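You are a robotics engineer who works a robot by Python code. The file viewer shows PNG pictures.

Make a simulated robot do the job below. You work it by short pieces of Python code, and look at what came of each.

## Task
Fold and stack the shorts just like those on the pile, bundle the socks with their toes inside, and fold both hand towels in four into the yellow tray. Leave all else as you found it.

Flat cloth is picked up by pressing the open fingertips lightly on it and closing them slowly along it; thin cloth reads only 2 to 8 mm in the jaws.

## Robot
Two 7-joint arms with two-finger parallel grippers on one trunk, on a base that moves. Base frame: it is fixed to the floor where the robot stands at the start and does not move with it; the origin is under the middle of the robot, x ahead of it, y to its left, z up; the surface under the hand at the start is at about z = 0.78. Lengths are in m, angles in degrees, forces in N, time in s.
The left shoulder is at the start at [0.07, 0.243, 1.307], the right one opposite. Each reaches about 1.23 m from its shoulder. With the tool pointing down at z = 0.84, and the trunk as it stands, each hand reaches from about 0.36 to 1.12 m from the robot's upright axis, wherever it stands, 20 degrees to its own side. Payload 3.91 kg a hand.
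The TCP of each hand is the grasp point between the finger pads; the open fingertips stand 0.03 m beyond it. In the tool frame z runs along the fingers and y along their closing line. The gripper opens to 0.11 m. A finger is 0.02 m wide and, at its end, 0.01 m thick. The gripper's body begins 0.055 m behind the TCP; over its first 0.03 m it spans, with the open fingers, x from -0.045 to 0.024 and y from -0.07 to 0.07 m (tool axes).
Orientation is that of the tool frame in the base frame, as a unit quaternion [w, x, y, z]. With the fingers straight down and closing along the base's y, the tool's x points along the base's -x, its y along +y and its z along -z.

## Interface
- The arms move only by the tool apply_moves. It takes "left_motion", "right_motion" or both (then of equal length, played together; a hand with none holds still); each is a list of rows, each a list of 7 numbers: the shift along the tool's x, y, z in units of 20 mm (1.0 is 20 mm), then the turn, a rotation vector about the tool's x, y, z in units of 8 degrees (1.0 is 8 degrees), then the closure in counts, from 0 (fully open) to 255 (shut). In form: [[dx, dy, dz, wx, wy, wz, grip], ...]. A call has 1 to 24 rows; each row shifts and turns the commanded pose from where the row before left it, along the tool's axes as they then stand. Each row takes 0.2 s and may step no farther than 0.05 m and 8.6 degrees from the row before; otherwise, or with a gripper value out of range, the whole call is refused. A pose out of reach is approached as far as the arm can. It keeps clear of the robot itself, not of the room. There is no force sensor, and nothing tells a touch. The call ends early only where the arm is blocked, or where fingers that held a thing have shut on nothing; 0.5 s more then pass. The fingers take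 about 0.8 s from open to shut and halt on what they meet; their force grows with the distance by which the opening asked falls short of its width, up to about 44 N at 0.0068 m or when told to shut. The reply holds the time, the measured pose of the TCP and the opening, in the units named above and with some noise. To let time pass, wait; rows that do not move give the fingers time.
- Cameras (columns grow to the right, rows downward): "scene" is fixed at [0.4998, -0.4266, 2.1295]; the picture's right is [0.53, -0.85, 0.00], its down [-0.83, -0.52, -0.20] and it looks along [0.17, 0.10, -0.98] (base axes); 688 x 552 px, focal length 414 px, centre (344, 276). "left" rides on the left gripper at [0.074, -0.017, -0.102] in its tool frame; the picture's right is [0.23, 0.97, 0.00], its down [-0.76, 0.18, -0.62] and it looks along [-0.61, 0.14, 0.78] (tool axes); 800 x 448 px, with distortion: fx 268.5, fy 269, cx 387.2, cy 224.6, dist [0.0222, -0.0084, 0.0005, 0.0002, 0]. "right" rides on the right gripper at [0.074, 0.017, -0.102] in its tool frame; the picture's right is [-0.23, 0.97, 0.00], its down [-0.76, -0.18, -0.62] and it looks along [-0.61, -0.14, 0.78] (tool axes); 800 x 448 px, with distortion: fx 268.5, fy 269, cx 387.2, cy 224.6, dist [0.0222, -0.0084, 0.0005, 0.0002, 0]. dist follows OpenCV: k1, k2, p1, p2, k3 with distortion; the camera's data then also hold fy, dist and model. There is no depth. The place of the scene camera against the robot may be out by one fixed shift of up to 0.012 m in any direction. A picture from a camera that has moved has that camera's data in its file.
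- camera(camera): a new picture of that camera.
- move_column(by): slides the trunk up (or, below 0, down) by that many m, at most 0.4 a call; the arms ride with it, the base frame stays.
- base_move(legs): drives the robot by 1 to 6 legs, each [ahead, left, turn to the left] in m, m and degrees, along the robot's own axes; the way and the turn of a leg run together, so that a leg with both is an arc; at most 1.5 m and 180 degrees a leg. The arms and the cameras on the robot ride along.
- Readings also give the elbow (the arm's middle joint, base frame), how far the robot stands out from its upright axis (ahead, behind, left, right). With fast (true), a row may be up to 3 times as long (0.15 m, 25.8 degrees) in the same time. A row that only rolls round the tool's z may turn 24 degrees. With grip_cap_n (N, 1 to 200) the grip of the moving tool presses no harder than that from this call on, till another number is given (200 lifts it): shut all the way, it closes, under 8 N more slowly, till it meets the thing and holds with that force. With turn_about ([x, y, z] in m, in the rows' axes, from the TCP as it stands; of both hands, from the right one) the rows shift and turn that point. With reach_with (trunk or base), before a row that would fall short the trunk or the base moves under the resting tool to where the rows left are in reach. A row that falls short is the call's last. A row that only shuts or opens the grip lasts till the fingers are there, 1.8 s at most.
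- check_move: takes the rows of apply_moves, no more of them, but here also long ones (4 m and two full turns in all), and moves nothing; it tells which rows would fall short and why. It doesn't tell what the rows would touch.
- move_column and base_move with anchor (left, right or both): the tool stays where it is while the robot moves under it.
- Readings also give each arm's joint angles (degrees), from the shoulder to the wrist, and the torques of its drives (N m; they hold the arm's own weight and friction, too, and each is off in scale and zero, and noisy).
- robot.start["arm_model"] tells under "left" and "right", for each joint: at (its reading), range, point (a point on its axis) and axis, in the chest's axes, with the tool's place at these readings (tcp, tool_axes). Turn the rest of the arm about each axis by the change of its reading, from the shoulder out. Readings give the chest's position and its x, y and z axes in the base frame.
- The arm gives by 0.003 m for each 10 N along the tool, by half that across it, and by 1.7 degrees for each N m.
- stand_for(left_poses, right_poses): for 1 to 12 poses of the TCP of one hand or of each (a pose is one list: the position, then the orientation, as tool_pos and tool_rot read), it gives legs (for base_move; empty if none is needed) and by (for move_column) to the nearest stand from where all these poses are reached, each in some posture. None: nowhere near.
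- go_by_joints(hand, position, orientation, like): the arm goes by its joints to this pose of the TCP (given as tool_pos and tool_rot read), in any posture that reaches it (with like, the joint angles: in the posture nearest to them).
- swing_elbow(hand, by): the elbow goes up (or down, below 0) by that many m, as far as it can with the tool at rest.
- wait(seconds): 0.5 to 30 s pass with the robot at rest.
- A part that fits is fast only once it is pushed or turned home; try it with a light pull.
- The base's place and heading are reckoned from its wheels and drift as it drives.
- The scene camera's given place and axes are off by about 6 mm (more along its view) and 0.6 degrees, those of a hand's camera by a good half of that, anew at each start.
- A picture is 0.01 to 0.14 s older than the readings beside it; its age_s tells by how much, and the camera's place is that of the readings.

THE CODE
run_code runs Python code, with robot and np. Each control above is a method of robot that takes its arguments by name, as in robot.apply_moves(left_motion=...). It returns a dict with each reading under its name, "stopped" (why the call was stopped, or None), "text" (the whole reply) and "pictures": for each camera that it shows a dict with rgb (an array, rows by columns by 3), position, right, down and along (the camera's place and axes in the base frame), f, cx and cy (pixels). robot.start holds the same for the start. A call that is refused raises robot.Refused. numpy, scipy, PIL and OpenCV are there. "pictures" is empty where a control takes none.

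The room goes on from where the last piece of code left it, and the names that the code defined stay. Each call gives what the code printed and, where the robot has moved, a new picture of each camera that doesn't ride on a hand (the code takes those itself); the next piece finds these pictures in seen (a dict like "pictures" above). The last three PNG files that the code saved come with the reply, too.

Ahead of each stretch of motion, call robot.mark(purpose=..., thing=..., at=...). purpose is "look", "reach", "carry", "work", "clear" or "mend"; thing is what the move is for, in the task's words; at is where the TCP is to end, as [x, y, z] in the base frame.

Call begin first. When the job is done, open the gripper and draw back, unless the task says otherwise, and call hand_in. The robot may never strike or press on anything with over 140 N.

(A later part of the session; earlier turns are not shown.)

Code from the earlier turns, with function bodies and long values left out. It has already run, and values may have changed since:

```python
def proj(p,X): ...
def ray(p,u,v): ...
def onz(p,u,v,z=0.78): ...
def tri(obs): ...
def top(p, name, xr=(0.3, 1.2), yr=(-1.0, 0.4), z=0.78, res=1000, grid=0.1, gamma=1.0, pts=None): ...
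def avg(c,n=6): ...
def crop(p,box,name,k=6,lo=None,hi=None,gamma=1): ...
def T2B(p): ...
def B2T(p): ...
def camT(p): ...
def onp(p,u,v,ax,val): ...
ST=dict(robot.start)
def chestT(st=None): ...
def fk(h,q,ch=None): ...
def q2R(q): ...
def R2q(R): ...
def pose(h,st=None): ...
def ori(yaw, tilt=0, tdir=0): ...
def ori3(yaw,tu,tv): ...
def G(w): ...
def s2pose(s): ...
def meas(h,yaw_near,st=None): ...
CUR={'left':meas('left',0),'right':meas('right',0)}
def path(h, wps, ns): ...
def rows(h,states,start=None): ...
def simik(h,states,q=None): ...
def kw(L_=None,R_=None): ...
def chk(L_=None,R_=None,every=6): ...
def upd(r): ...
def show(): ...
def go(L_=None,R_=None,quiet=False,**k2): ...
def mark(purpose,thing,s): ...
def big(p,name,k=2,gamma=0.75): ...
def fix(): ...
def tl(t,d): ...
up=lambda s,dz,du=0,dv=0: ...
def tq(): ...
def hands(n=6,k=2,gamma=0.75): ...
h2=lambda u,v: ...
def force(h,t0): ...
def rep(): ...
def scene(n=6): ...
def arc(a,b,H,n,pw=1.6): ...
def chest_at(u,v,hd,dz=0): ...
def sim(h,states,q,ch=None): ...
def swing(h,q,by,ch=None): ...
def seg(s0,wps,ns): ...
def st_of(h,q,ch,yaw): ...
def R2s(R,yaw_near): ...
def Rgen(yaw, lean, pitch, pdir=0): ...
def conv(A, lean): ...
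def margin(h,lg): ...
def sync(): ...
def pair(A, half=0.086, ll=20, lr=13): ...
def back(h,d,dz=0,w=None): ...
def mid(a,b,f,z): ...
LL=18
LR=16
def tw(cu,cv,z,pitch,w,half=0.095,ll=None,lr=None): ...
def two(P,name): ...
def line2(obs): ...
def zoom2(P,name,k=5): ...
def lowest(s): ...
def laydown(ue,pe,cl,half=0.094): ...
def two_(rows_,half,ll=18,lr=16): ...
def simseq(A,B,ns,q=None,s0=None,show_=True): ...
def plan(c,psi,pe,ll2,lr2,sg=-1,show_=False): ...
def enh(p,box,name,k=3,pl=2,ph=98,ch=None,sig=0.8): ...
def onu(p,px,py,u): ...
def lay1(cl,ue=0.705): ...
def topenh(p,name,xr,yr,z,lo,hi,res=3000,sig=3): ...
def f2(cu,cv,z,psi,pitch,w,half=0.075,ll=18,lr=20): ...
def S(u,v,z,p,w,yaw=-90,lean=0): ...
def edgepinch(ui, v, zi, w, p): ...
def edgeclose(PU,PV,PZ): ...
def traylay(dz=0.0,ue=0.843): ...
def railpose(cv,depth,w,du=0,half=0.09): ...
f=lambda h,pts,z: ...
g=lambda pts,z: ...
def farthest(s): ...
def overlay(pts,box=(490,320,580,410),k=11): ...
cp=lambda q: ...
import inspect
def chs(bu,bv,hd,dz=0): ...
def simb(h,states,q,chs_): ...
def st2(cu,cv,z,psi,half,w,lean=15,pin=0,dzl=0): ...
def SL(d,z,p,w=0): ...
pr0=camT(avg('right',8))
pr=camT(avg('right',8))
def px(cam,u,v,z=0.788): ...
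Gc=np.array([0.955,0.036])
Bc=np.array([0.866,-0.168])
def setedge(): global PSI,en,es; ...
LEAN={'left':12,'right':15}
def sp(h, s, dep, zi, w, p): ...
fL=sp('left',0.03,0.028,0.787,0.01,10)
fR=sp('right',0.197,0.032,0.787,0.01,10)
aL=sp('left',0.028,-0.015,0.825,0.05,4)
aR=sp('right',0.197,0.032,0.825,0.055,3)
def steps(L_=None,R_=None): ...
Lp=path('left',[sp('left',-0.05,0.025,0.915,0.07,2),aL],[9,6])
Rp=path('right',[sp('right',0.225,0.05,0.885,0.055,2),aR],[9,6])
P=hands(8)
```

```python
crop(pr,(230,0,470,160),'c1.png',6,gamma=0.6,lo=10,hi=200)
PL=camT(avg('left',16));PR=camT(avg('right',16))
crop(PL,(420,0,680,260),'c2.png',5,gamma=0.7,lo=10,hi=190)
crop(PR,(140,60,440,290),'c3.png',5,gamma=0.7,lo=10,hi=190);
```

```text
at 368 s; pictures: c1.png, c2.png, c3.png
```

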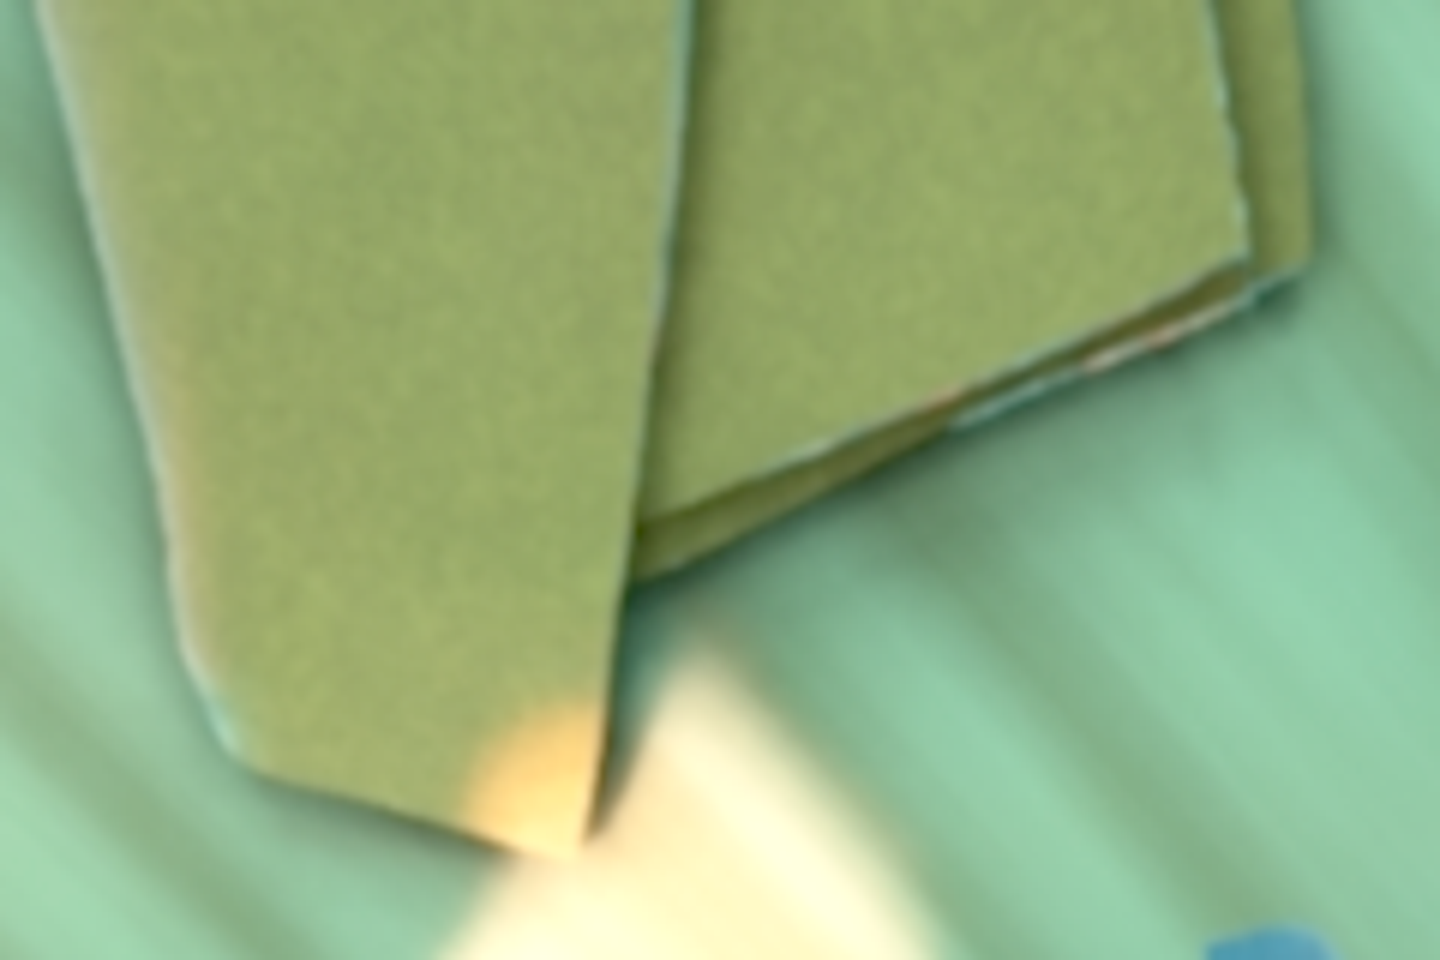

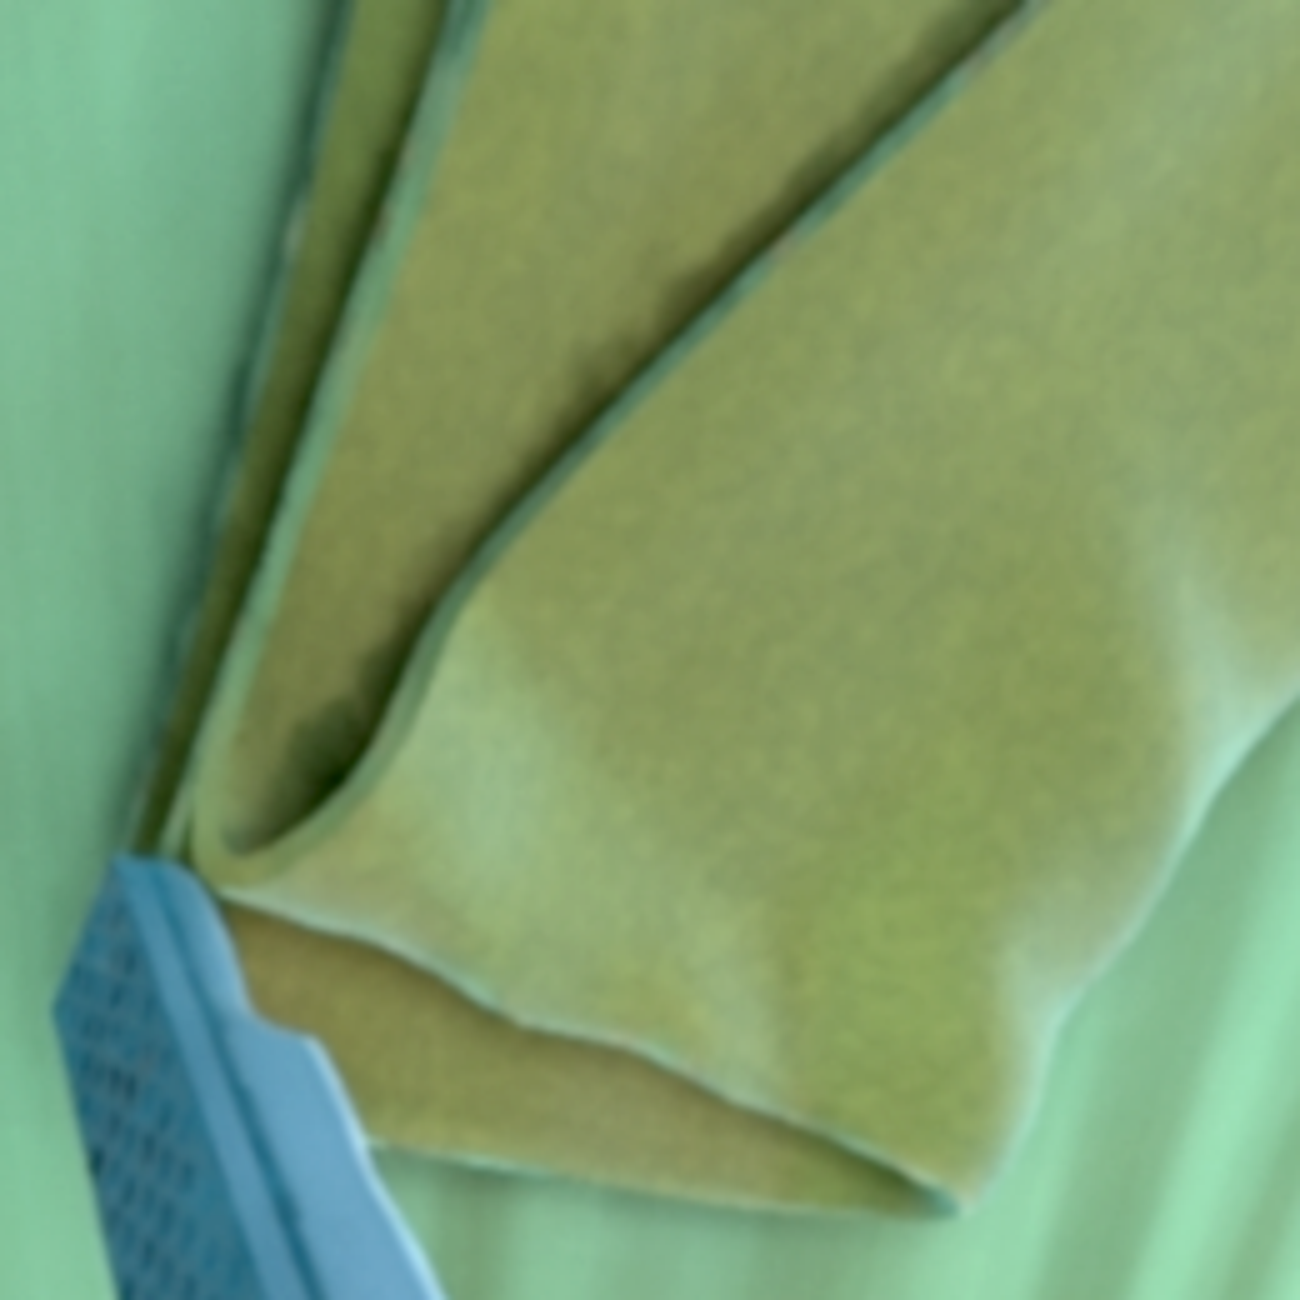

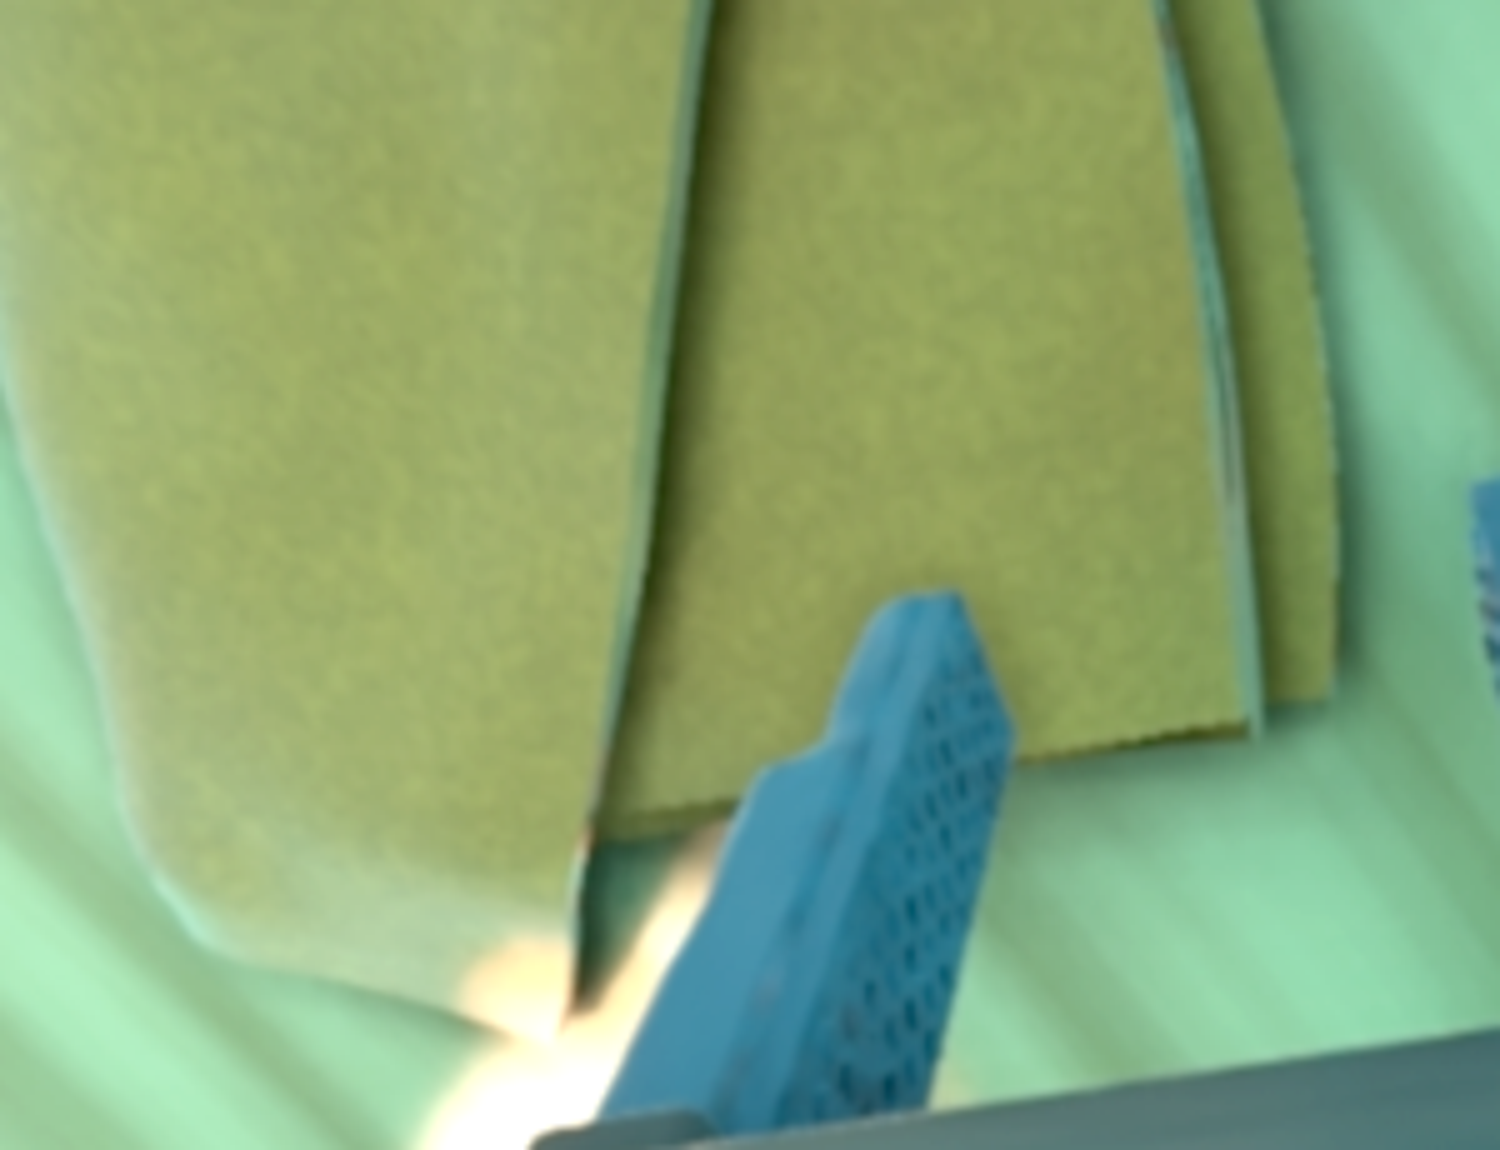

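```python
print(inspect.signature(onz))
c3=lambda x,y:(140+x/5,60+y/5)
c1=lambda x,y:(230+x/6,y/6)
c2=lambda x,y:(420+x/5,y/5)
for n,a,b,z in [('A',(553,1040),(582,852),0.783),('L2',(1245,722),(1245,255),0.793),('L3',(1258,738),(1250,300),0.789),('L4',(1335,695),(1312,265),0.784),('F',(205,940),(235,760),0.79),('C',(590,845),(628,585),0.788)]:
    X,e=tri([(PR,*c3(*a)),(pr,*c1(*b))]);print(n,X.round(4),np.round(e,4),onz(PR,*c3(*a),z).round(4),onz(pr,*c1(*b),z).round(4))
print('H',tri([(PL,*c2(955,1212)),(pr0,745/2,143/2)]))
print("G'",tri([(PL,*c2(215,885)),(pr0,793/2,474/2)]))
```

```text
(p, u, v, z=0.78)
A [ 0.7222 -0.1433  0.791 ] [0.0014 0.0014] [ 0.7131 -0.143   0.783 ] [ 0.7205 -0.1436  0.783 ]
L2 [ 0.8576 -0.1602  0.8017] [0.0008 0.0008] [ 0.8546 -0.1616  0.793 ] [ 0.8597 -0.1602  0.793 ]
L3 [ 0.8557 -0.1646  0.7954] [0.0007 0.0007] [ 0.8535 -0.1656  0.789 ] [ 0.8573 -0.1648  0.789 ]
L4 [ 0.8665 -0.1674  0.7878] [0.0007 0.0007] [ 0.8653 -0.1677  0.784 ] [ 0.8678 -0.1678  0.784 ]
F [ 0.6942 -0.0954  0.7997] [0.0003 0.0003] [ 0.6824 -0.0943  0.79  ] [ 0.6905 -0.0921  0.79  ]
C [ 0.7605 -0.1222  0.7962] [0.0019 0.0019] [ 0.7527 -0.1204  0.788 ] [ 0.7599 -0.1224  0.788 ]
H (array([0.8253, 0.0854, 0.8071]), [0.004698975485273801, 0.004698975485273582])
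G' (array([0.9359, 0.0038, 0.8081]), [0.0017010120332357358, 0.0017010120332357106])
at 368 s; pictures: none, as the robot has not moved
```

```python
def ep(P_,din,zi,w,p,lean=0,yaw=None,wj=None):
    # inner pad corner at P_ (height zi); din: heading toward the cloth; p>0: fingers point toward the cloth
    pr_=np.radians(p);d=np.array([np.cos(np.radians(din)),np.sin(np.radians(din))]);c=np.array(P_)-w/2*np.cos(pr_)*d
    s=conv([[c[0],c[1],zi-w/2*np.sin(pr_),din-90 if yaw is None else yaw,p,din,w]],lean)[0]
    if wj is not None:s[6]=wj
    return s
Ac=np.array([0.721,-0.1435]);P0=Ac+0.026*np.array([np.cos(np.radians(75)),np.sin(np.radians(75))])
Rp=path('right',[S(0.79,-0.16,0.85,2,0.05,yaw=-68,lean=7),ep(P0,75,0.83,0.045,2.5,yaw=-20),ep(P0,75,0.808,0.045,2.5)],[7,7,3])
steps(None,Rp);print(robot.check_move(**kw(None,Rp))['text']);print(margin('right',sim('right',Rp,ST['right_joint angles'])))
mark('reach','top corner of the orange hand towel',Rp[-1])
go(None,Rp)
t0={h:np.array(ST[h+'_joint torques']) for h in CUR}
PR=camT(avg('right',8));big(PR,'b.png',2,0.7)
top(PR,'t1.png',xr=(0.62,0.9),yr=(-0.24,0.04),z=0.786,res=3500,grid=0.02,gamma=0.7,pts=[Ac,P0]);
```

```text
right_motion 17 max step 0.015 m 8.3 deg
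every row is in reach
margin [89. 58. 38. 35. 58. 47. 76.] elbow zmin 1.19 vmin -0.58 err 0.000 maxdq 6
left tip [ 0.983  -0.0092  0.8239 66.6703 -8.6    -9.5992  0.0501] err mm [ 2.6 -3.6  0.6] elbow [0.68 0.37 1.24] q [  84.   21. -109.   66.  -73.   66.  -68.]
right tip [  0.7201  -0.1411   0.8083 -14.8717   0.4078   2.7415   0.0442] err mm [-1.8 -1.   1.3] elbow [ 0.51 -0.57  1.22] q [  81.   38. -109.  109. -106.   67.  -95.]
at 372 s; pictures: scene, b.png, t1.png
```

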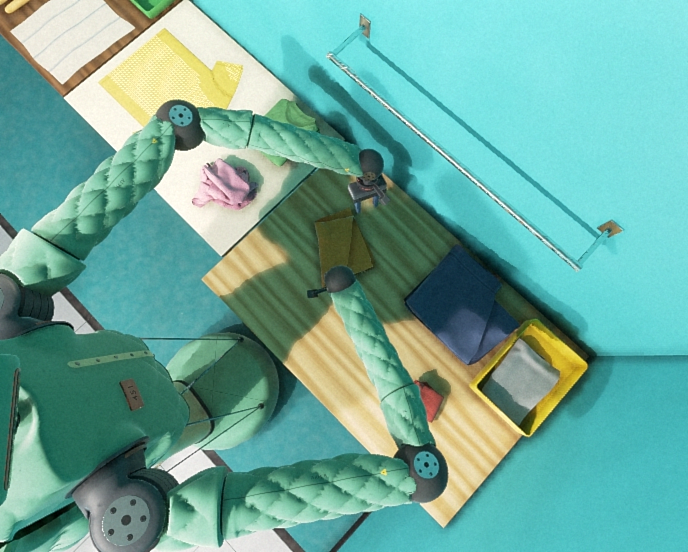

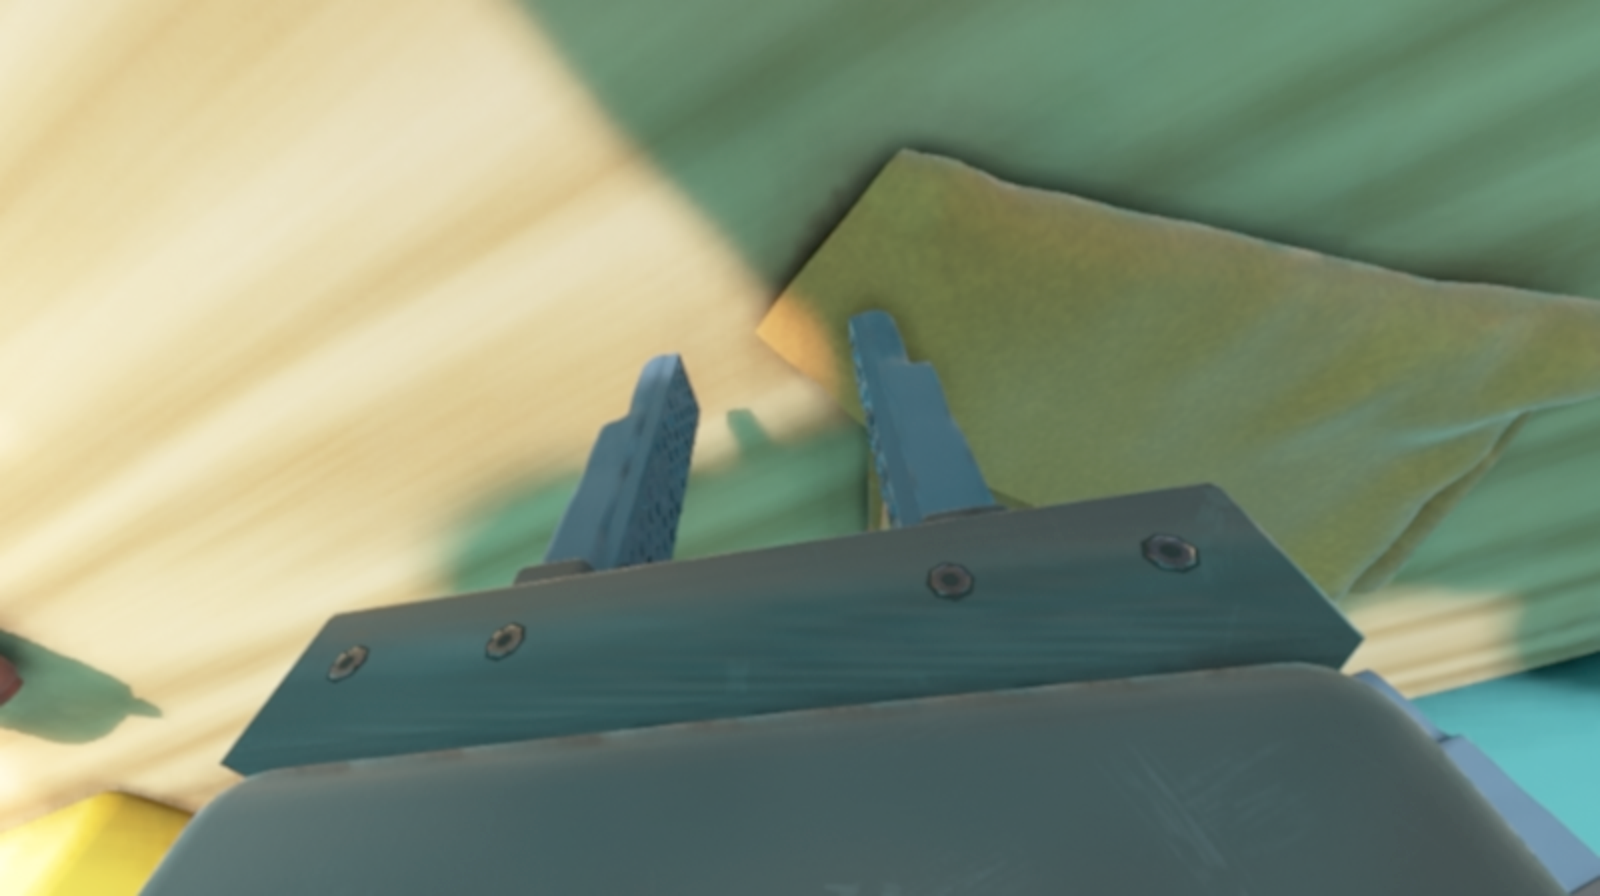

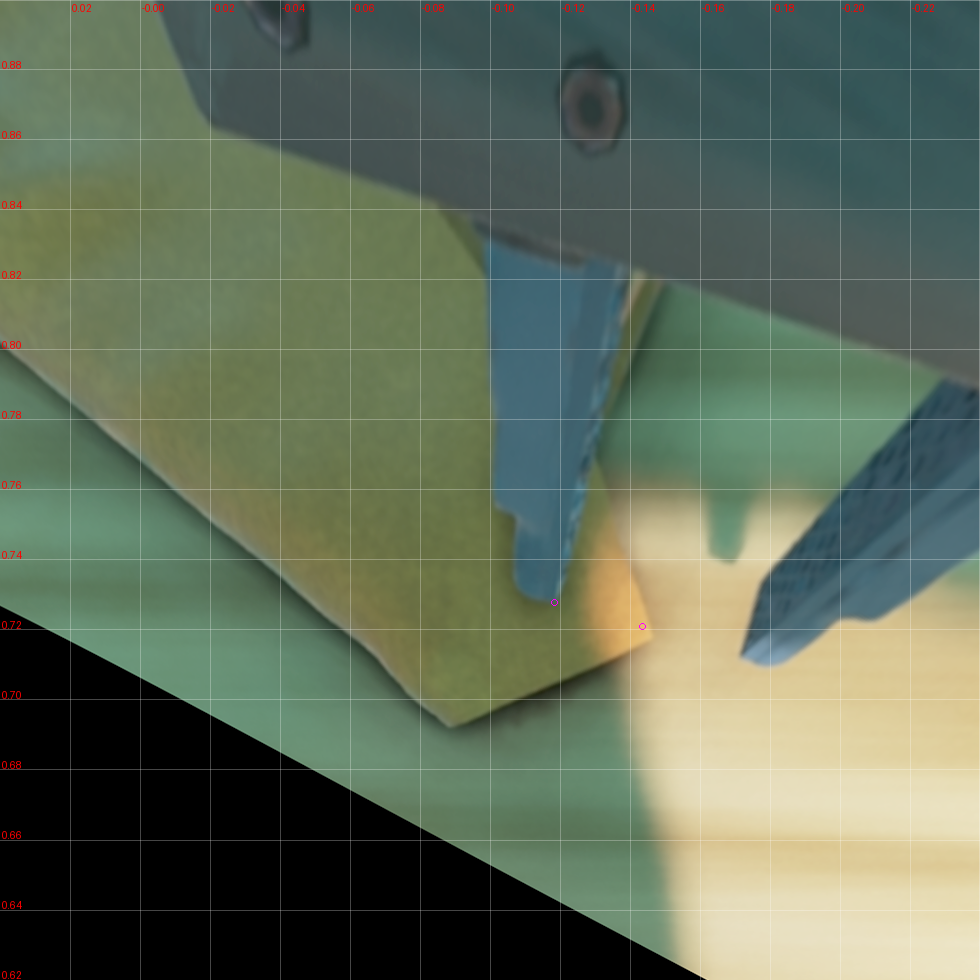

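```python
go(None,path('right',[ep(P0,75,0.789,0.045,2.5),ep(P0,75,0.783,0.045,2.5)],[3,3]),quiet=True);rep()
PR=camT(avg('right',6));crop(PR,(260,40,560,290),'c3.png',4,gamma=0.7);
```

```text
left cmd z 0.8233 meas z 0.8241 err [ 2.5 -3.5  0.8] F [-1.8  2.3  2.2] w 0.0501
right cmd z 0.7820 meas z 0.7842 err [-1.2 -0.3  2.2] F [ 0.2 -0.1  1.4] w 0.0442
at 374 s; pictures: scene, c3.png
```

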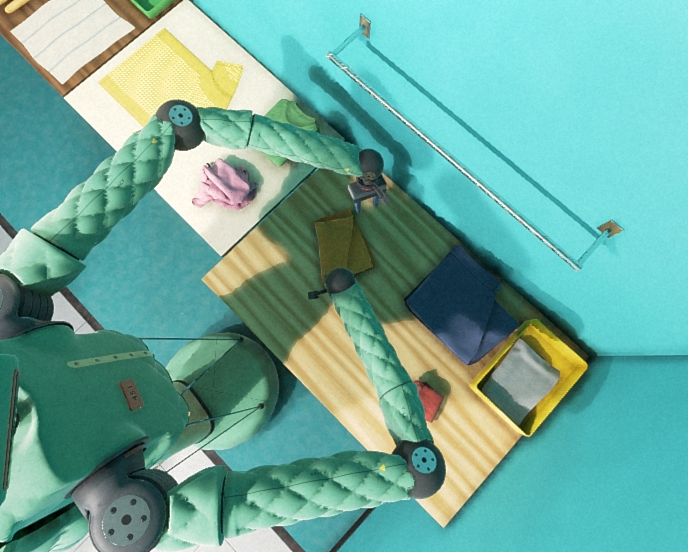

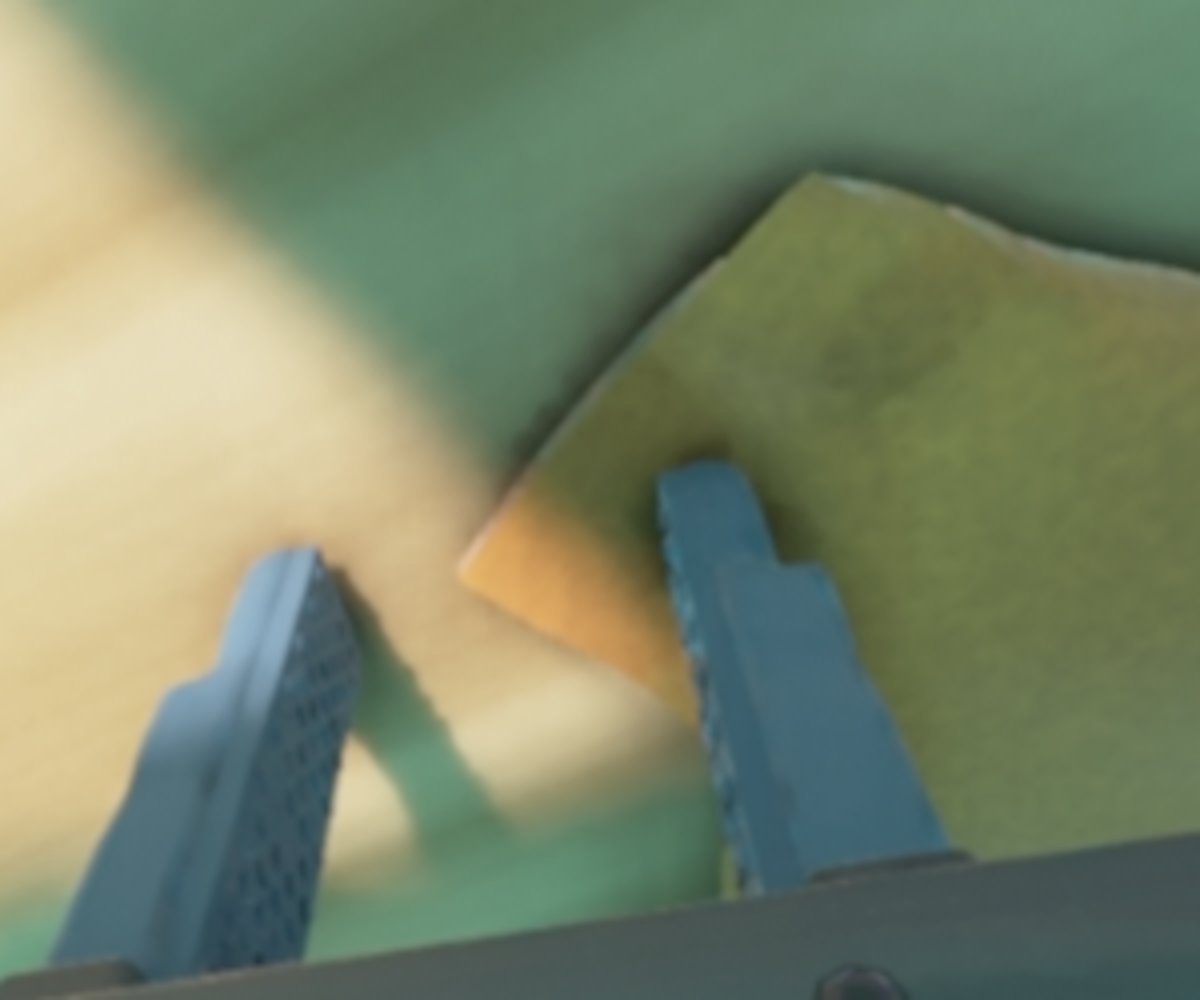

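```python
ws=[0.04,0.035,0.03,0.025,0.02,0.016,0.012,0.008,0.004,0.0];ps=[3.5,4,4.5,5,6,7,8,9,10,10]
C_=np.array([ep(P0,75,0.7824,max(w+0.003,0.006),p_,wj=w) for w,p_ in zip(ws,ps)])
mark('mend','top corner of the orange hand towel',C_[-1])
go(None,C_,quiet=True);rep()
PR=camT(avg('right',6));crop(PR,(260,40,560,290),'c3.png',4,gamma=0.7);
```

```text
left cmd z 0.8233 meas z 0.8240 err [ 2.6 -3.7  0.7] F [-0.9  1.1  0.9] w 0.0501
right cmd z 0.7819 meas z 0.7841 err [-1.3 -0.9  2.2] F [ 2.3  0.8 -0.2] w 0.005
at 381 s; pictures: scene, c3.png
```

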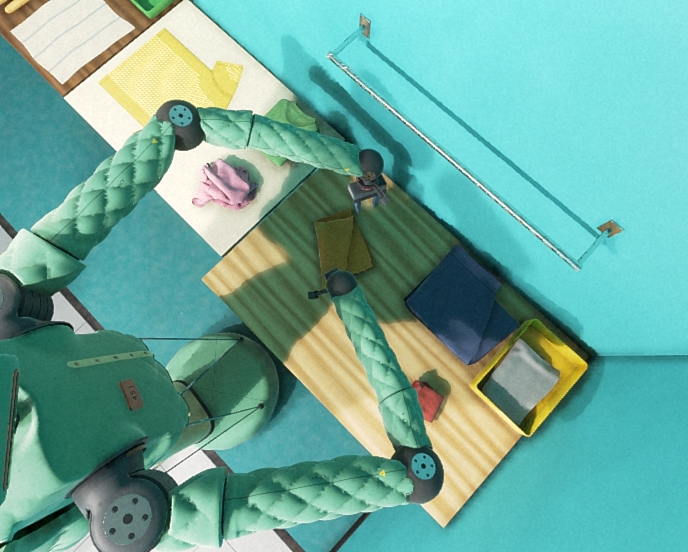

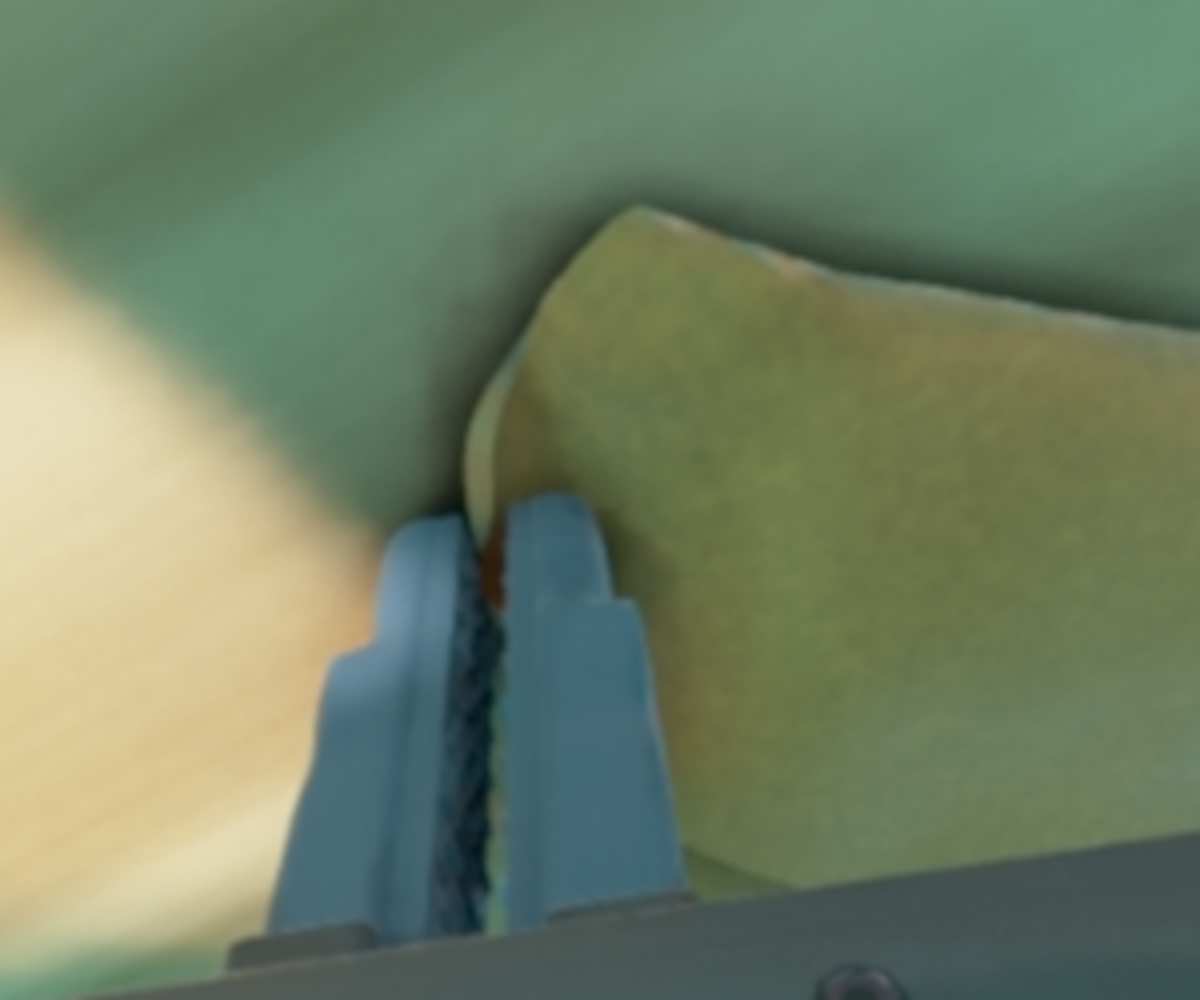

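```python
Hc=np.array([0.826,0.086])
def AN(a,n,z,p,w=0,dy=0):
    c=Hc+a*es+n*en;din=75+np.degrees(np.arctan2(n+0.008,a))+dy
    return S(c[0],c[1],z,p,w,yaw=din-90)
wp=[AN(0.228,-0.007,0.80,13),AN(0.221,0.0,0.83,18),AN(0.209,0.035,0.862,22),AN(0.20,0.075,0.858,24)]
Rp=path('right',wp,[2,4,5,5]);steps(None,Rp);print(margin('right',sim('right',Rp,ST['right_joint angles'])));print(robot.check_move(**kw(None,Rp))['text'])
mark('mend','top layer of the orange hand towel',Rp[-1])
go(None,Rp)
P=hands(6);p=scene(6)
top(p,'t.png',xr=(0.62,1.02),yr=(-0.26,0.14),z=0.795,res=2200,grid=0.05,gamma=0.7);
```

```text
right_motion 16 max step 0.012 m 2.4 deg
margin [91. 62. 40. 35. 57. 57. 29.] elbow zmin 1.20 vmin -0.60 err 0.000 maxdq 4
every row is in reach
left tip [ 0.9832 -0.0095  0.8237 66.6703 -8.6    -9.5992  0.0501] err mm [ 2.8 -3.8  0.4] elbow [0.68 0.37 1.24] q [  84.   21. -109.   66.  -73.   66.  -68.]
right tip [ 0.8135 -0.1275  0.8596  7.7453 -3.2693 23.9266  0.0022] err mm [-1.3 -0.2  1.6] elbow [ 0.5  -0.58  1.21] q [  78.   39.  -99.   97.  -83.   58. -142.]
at 384 s; pictures: scene, a.png, b.png, t.png
```

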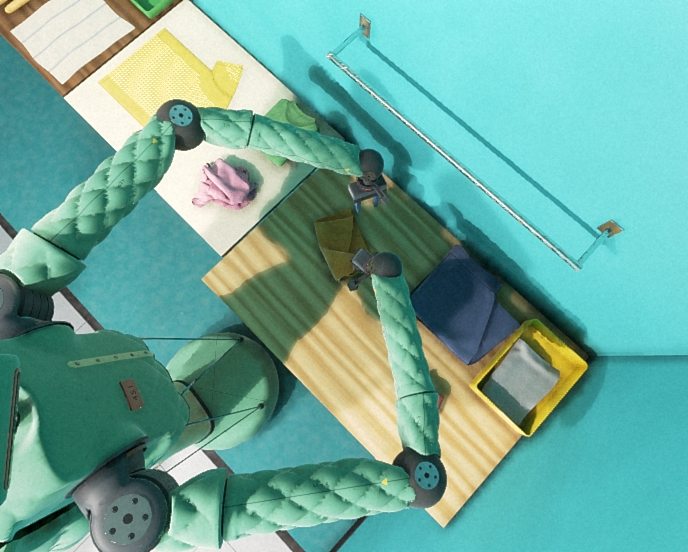

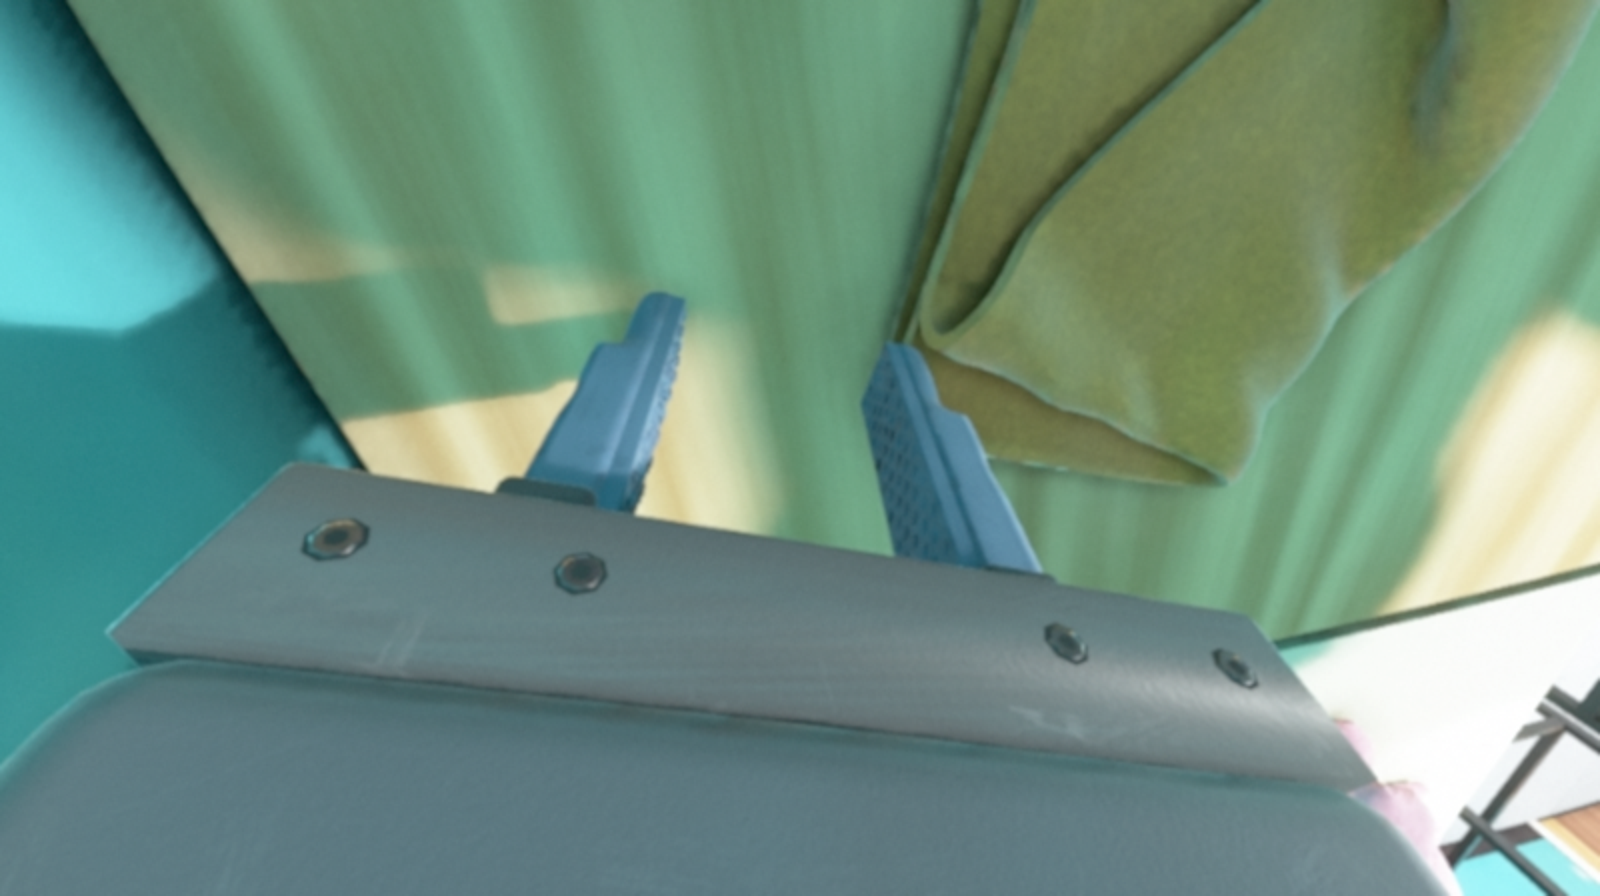

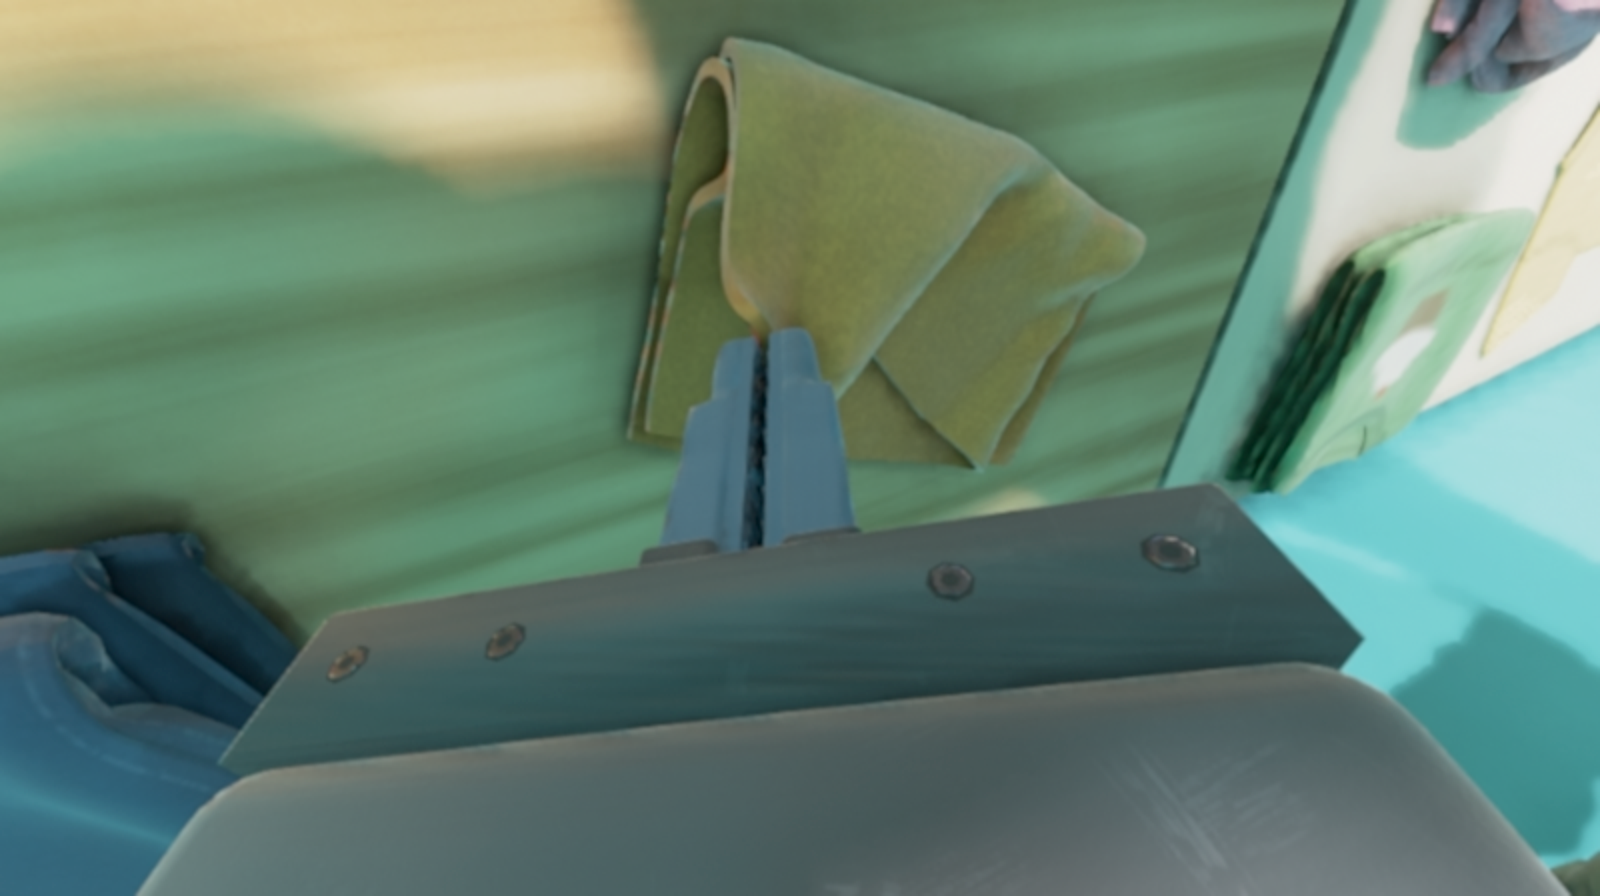

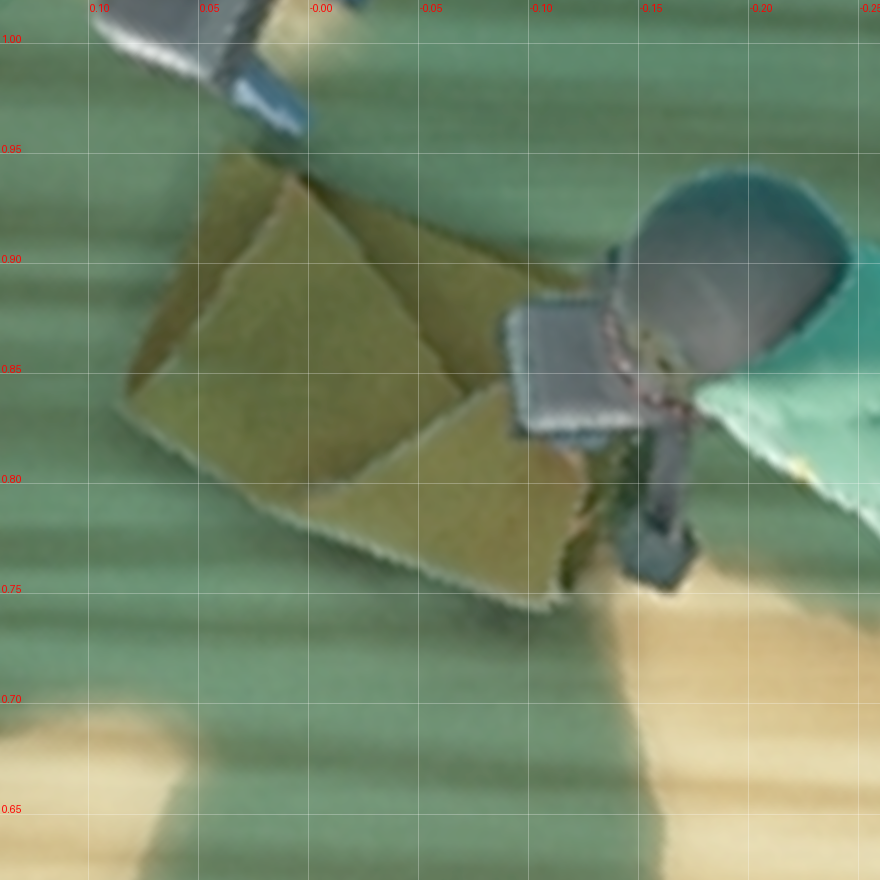

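```python
Rp=path('right',[AN(0.197,0.102,0.835,26),AN(0.196,0.113,0.808,28)],[4,4]);print(robot.check_move(**kw(None,Rp))['text'])
mark('mend','top layer of the orange hand towel',Rp[-1])
go(None,Rp)
P=hands(6);p=scene(8)
top(p,'t.png',xr=(0.66,1.02),yr=(-0.24,0.12),z=0.80,res=2600,grid=0.05,gamma=0.7);
```

```text
every row is in reach
left tip [ 0.983  -0.0093  0.824  66.6703 -8.6    -9.5992  0.0501] err mm [ 2.6 -3.7  0.7] elbow [0.68 0.37 1.24] q [  84.   21. -109.   66.  -73.   66.  -68.]
right tip [ 0.85   -0.1397  0.8094 16.5689 -7.8242 26.7814  0.0022] err mm [-1.2 -0.9  1.4] elbow [ 0.51 -0.55  1.17] q [  73.   36.  -97.   85.  -76.   60. -161.]
at 386 s; pictures: scene, a.png, b.png, t.png
```

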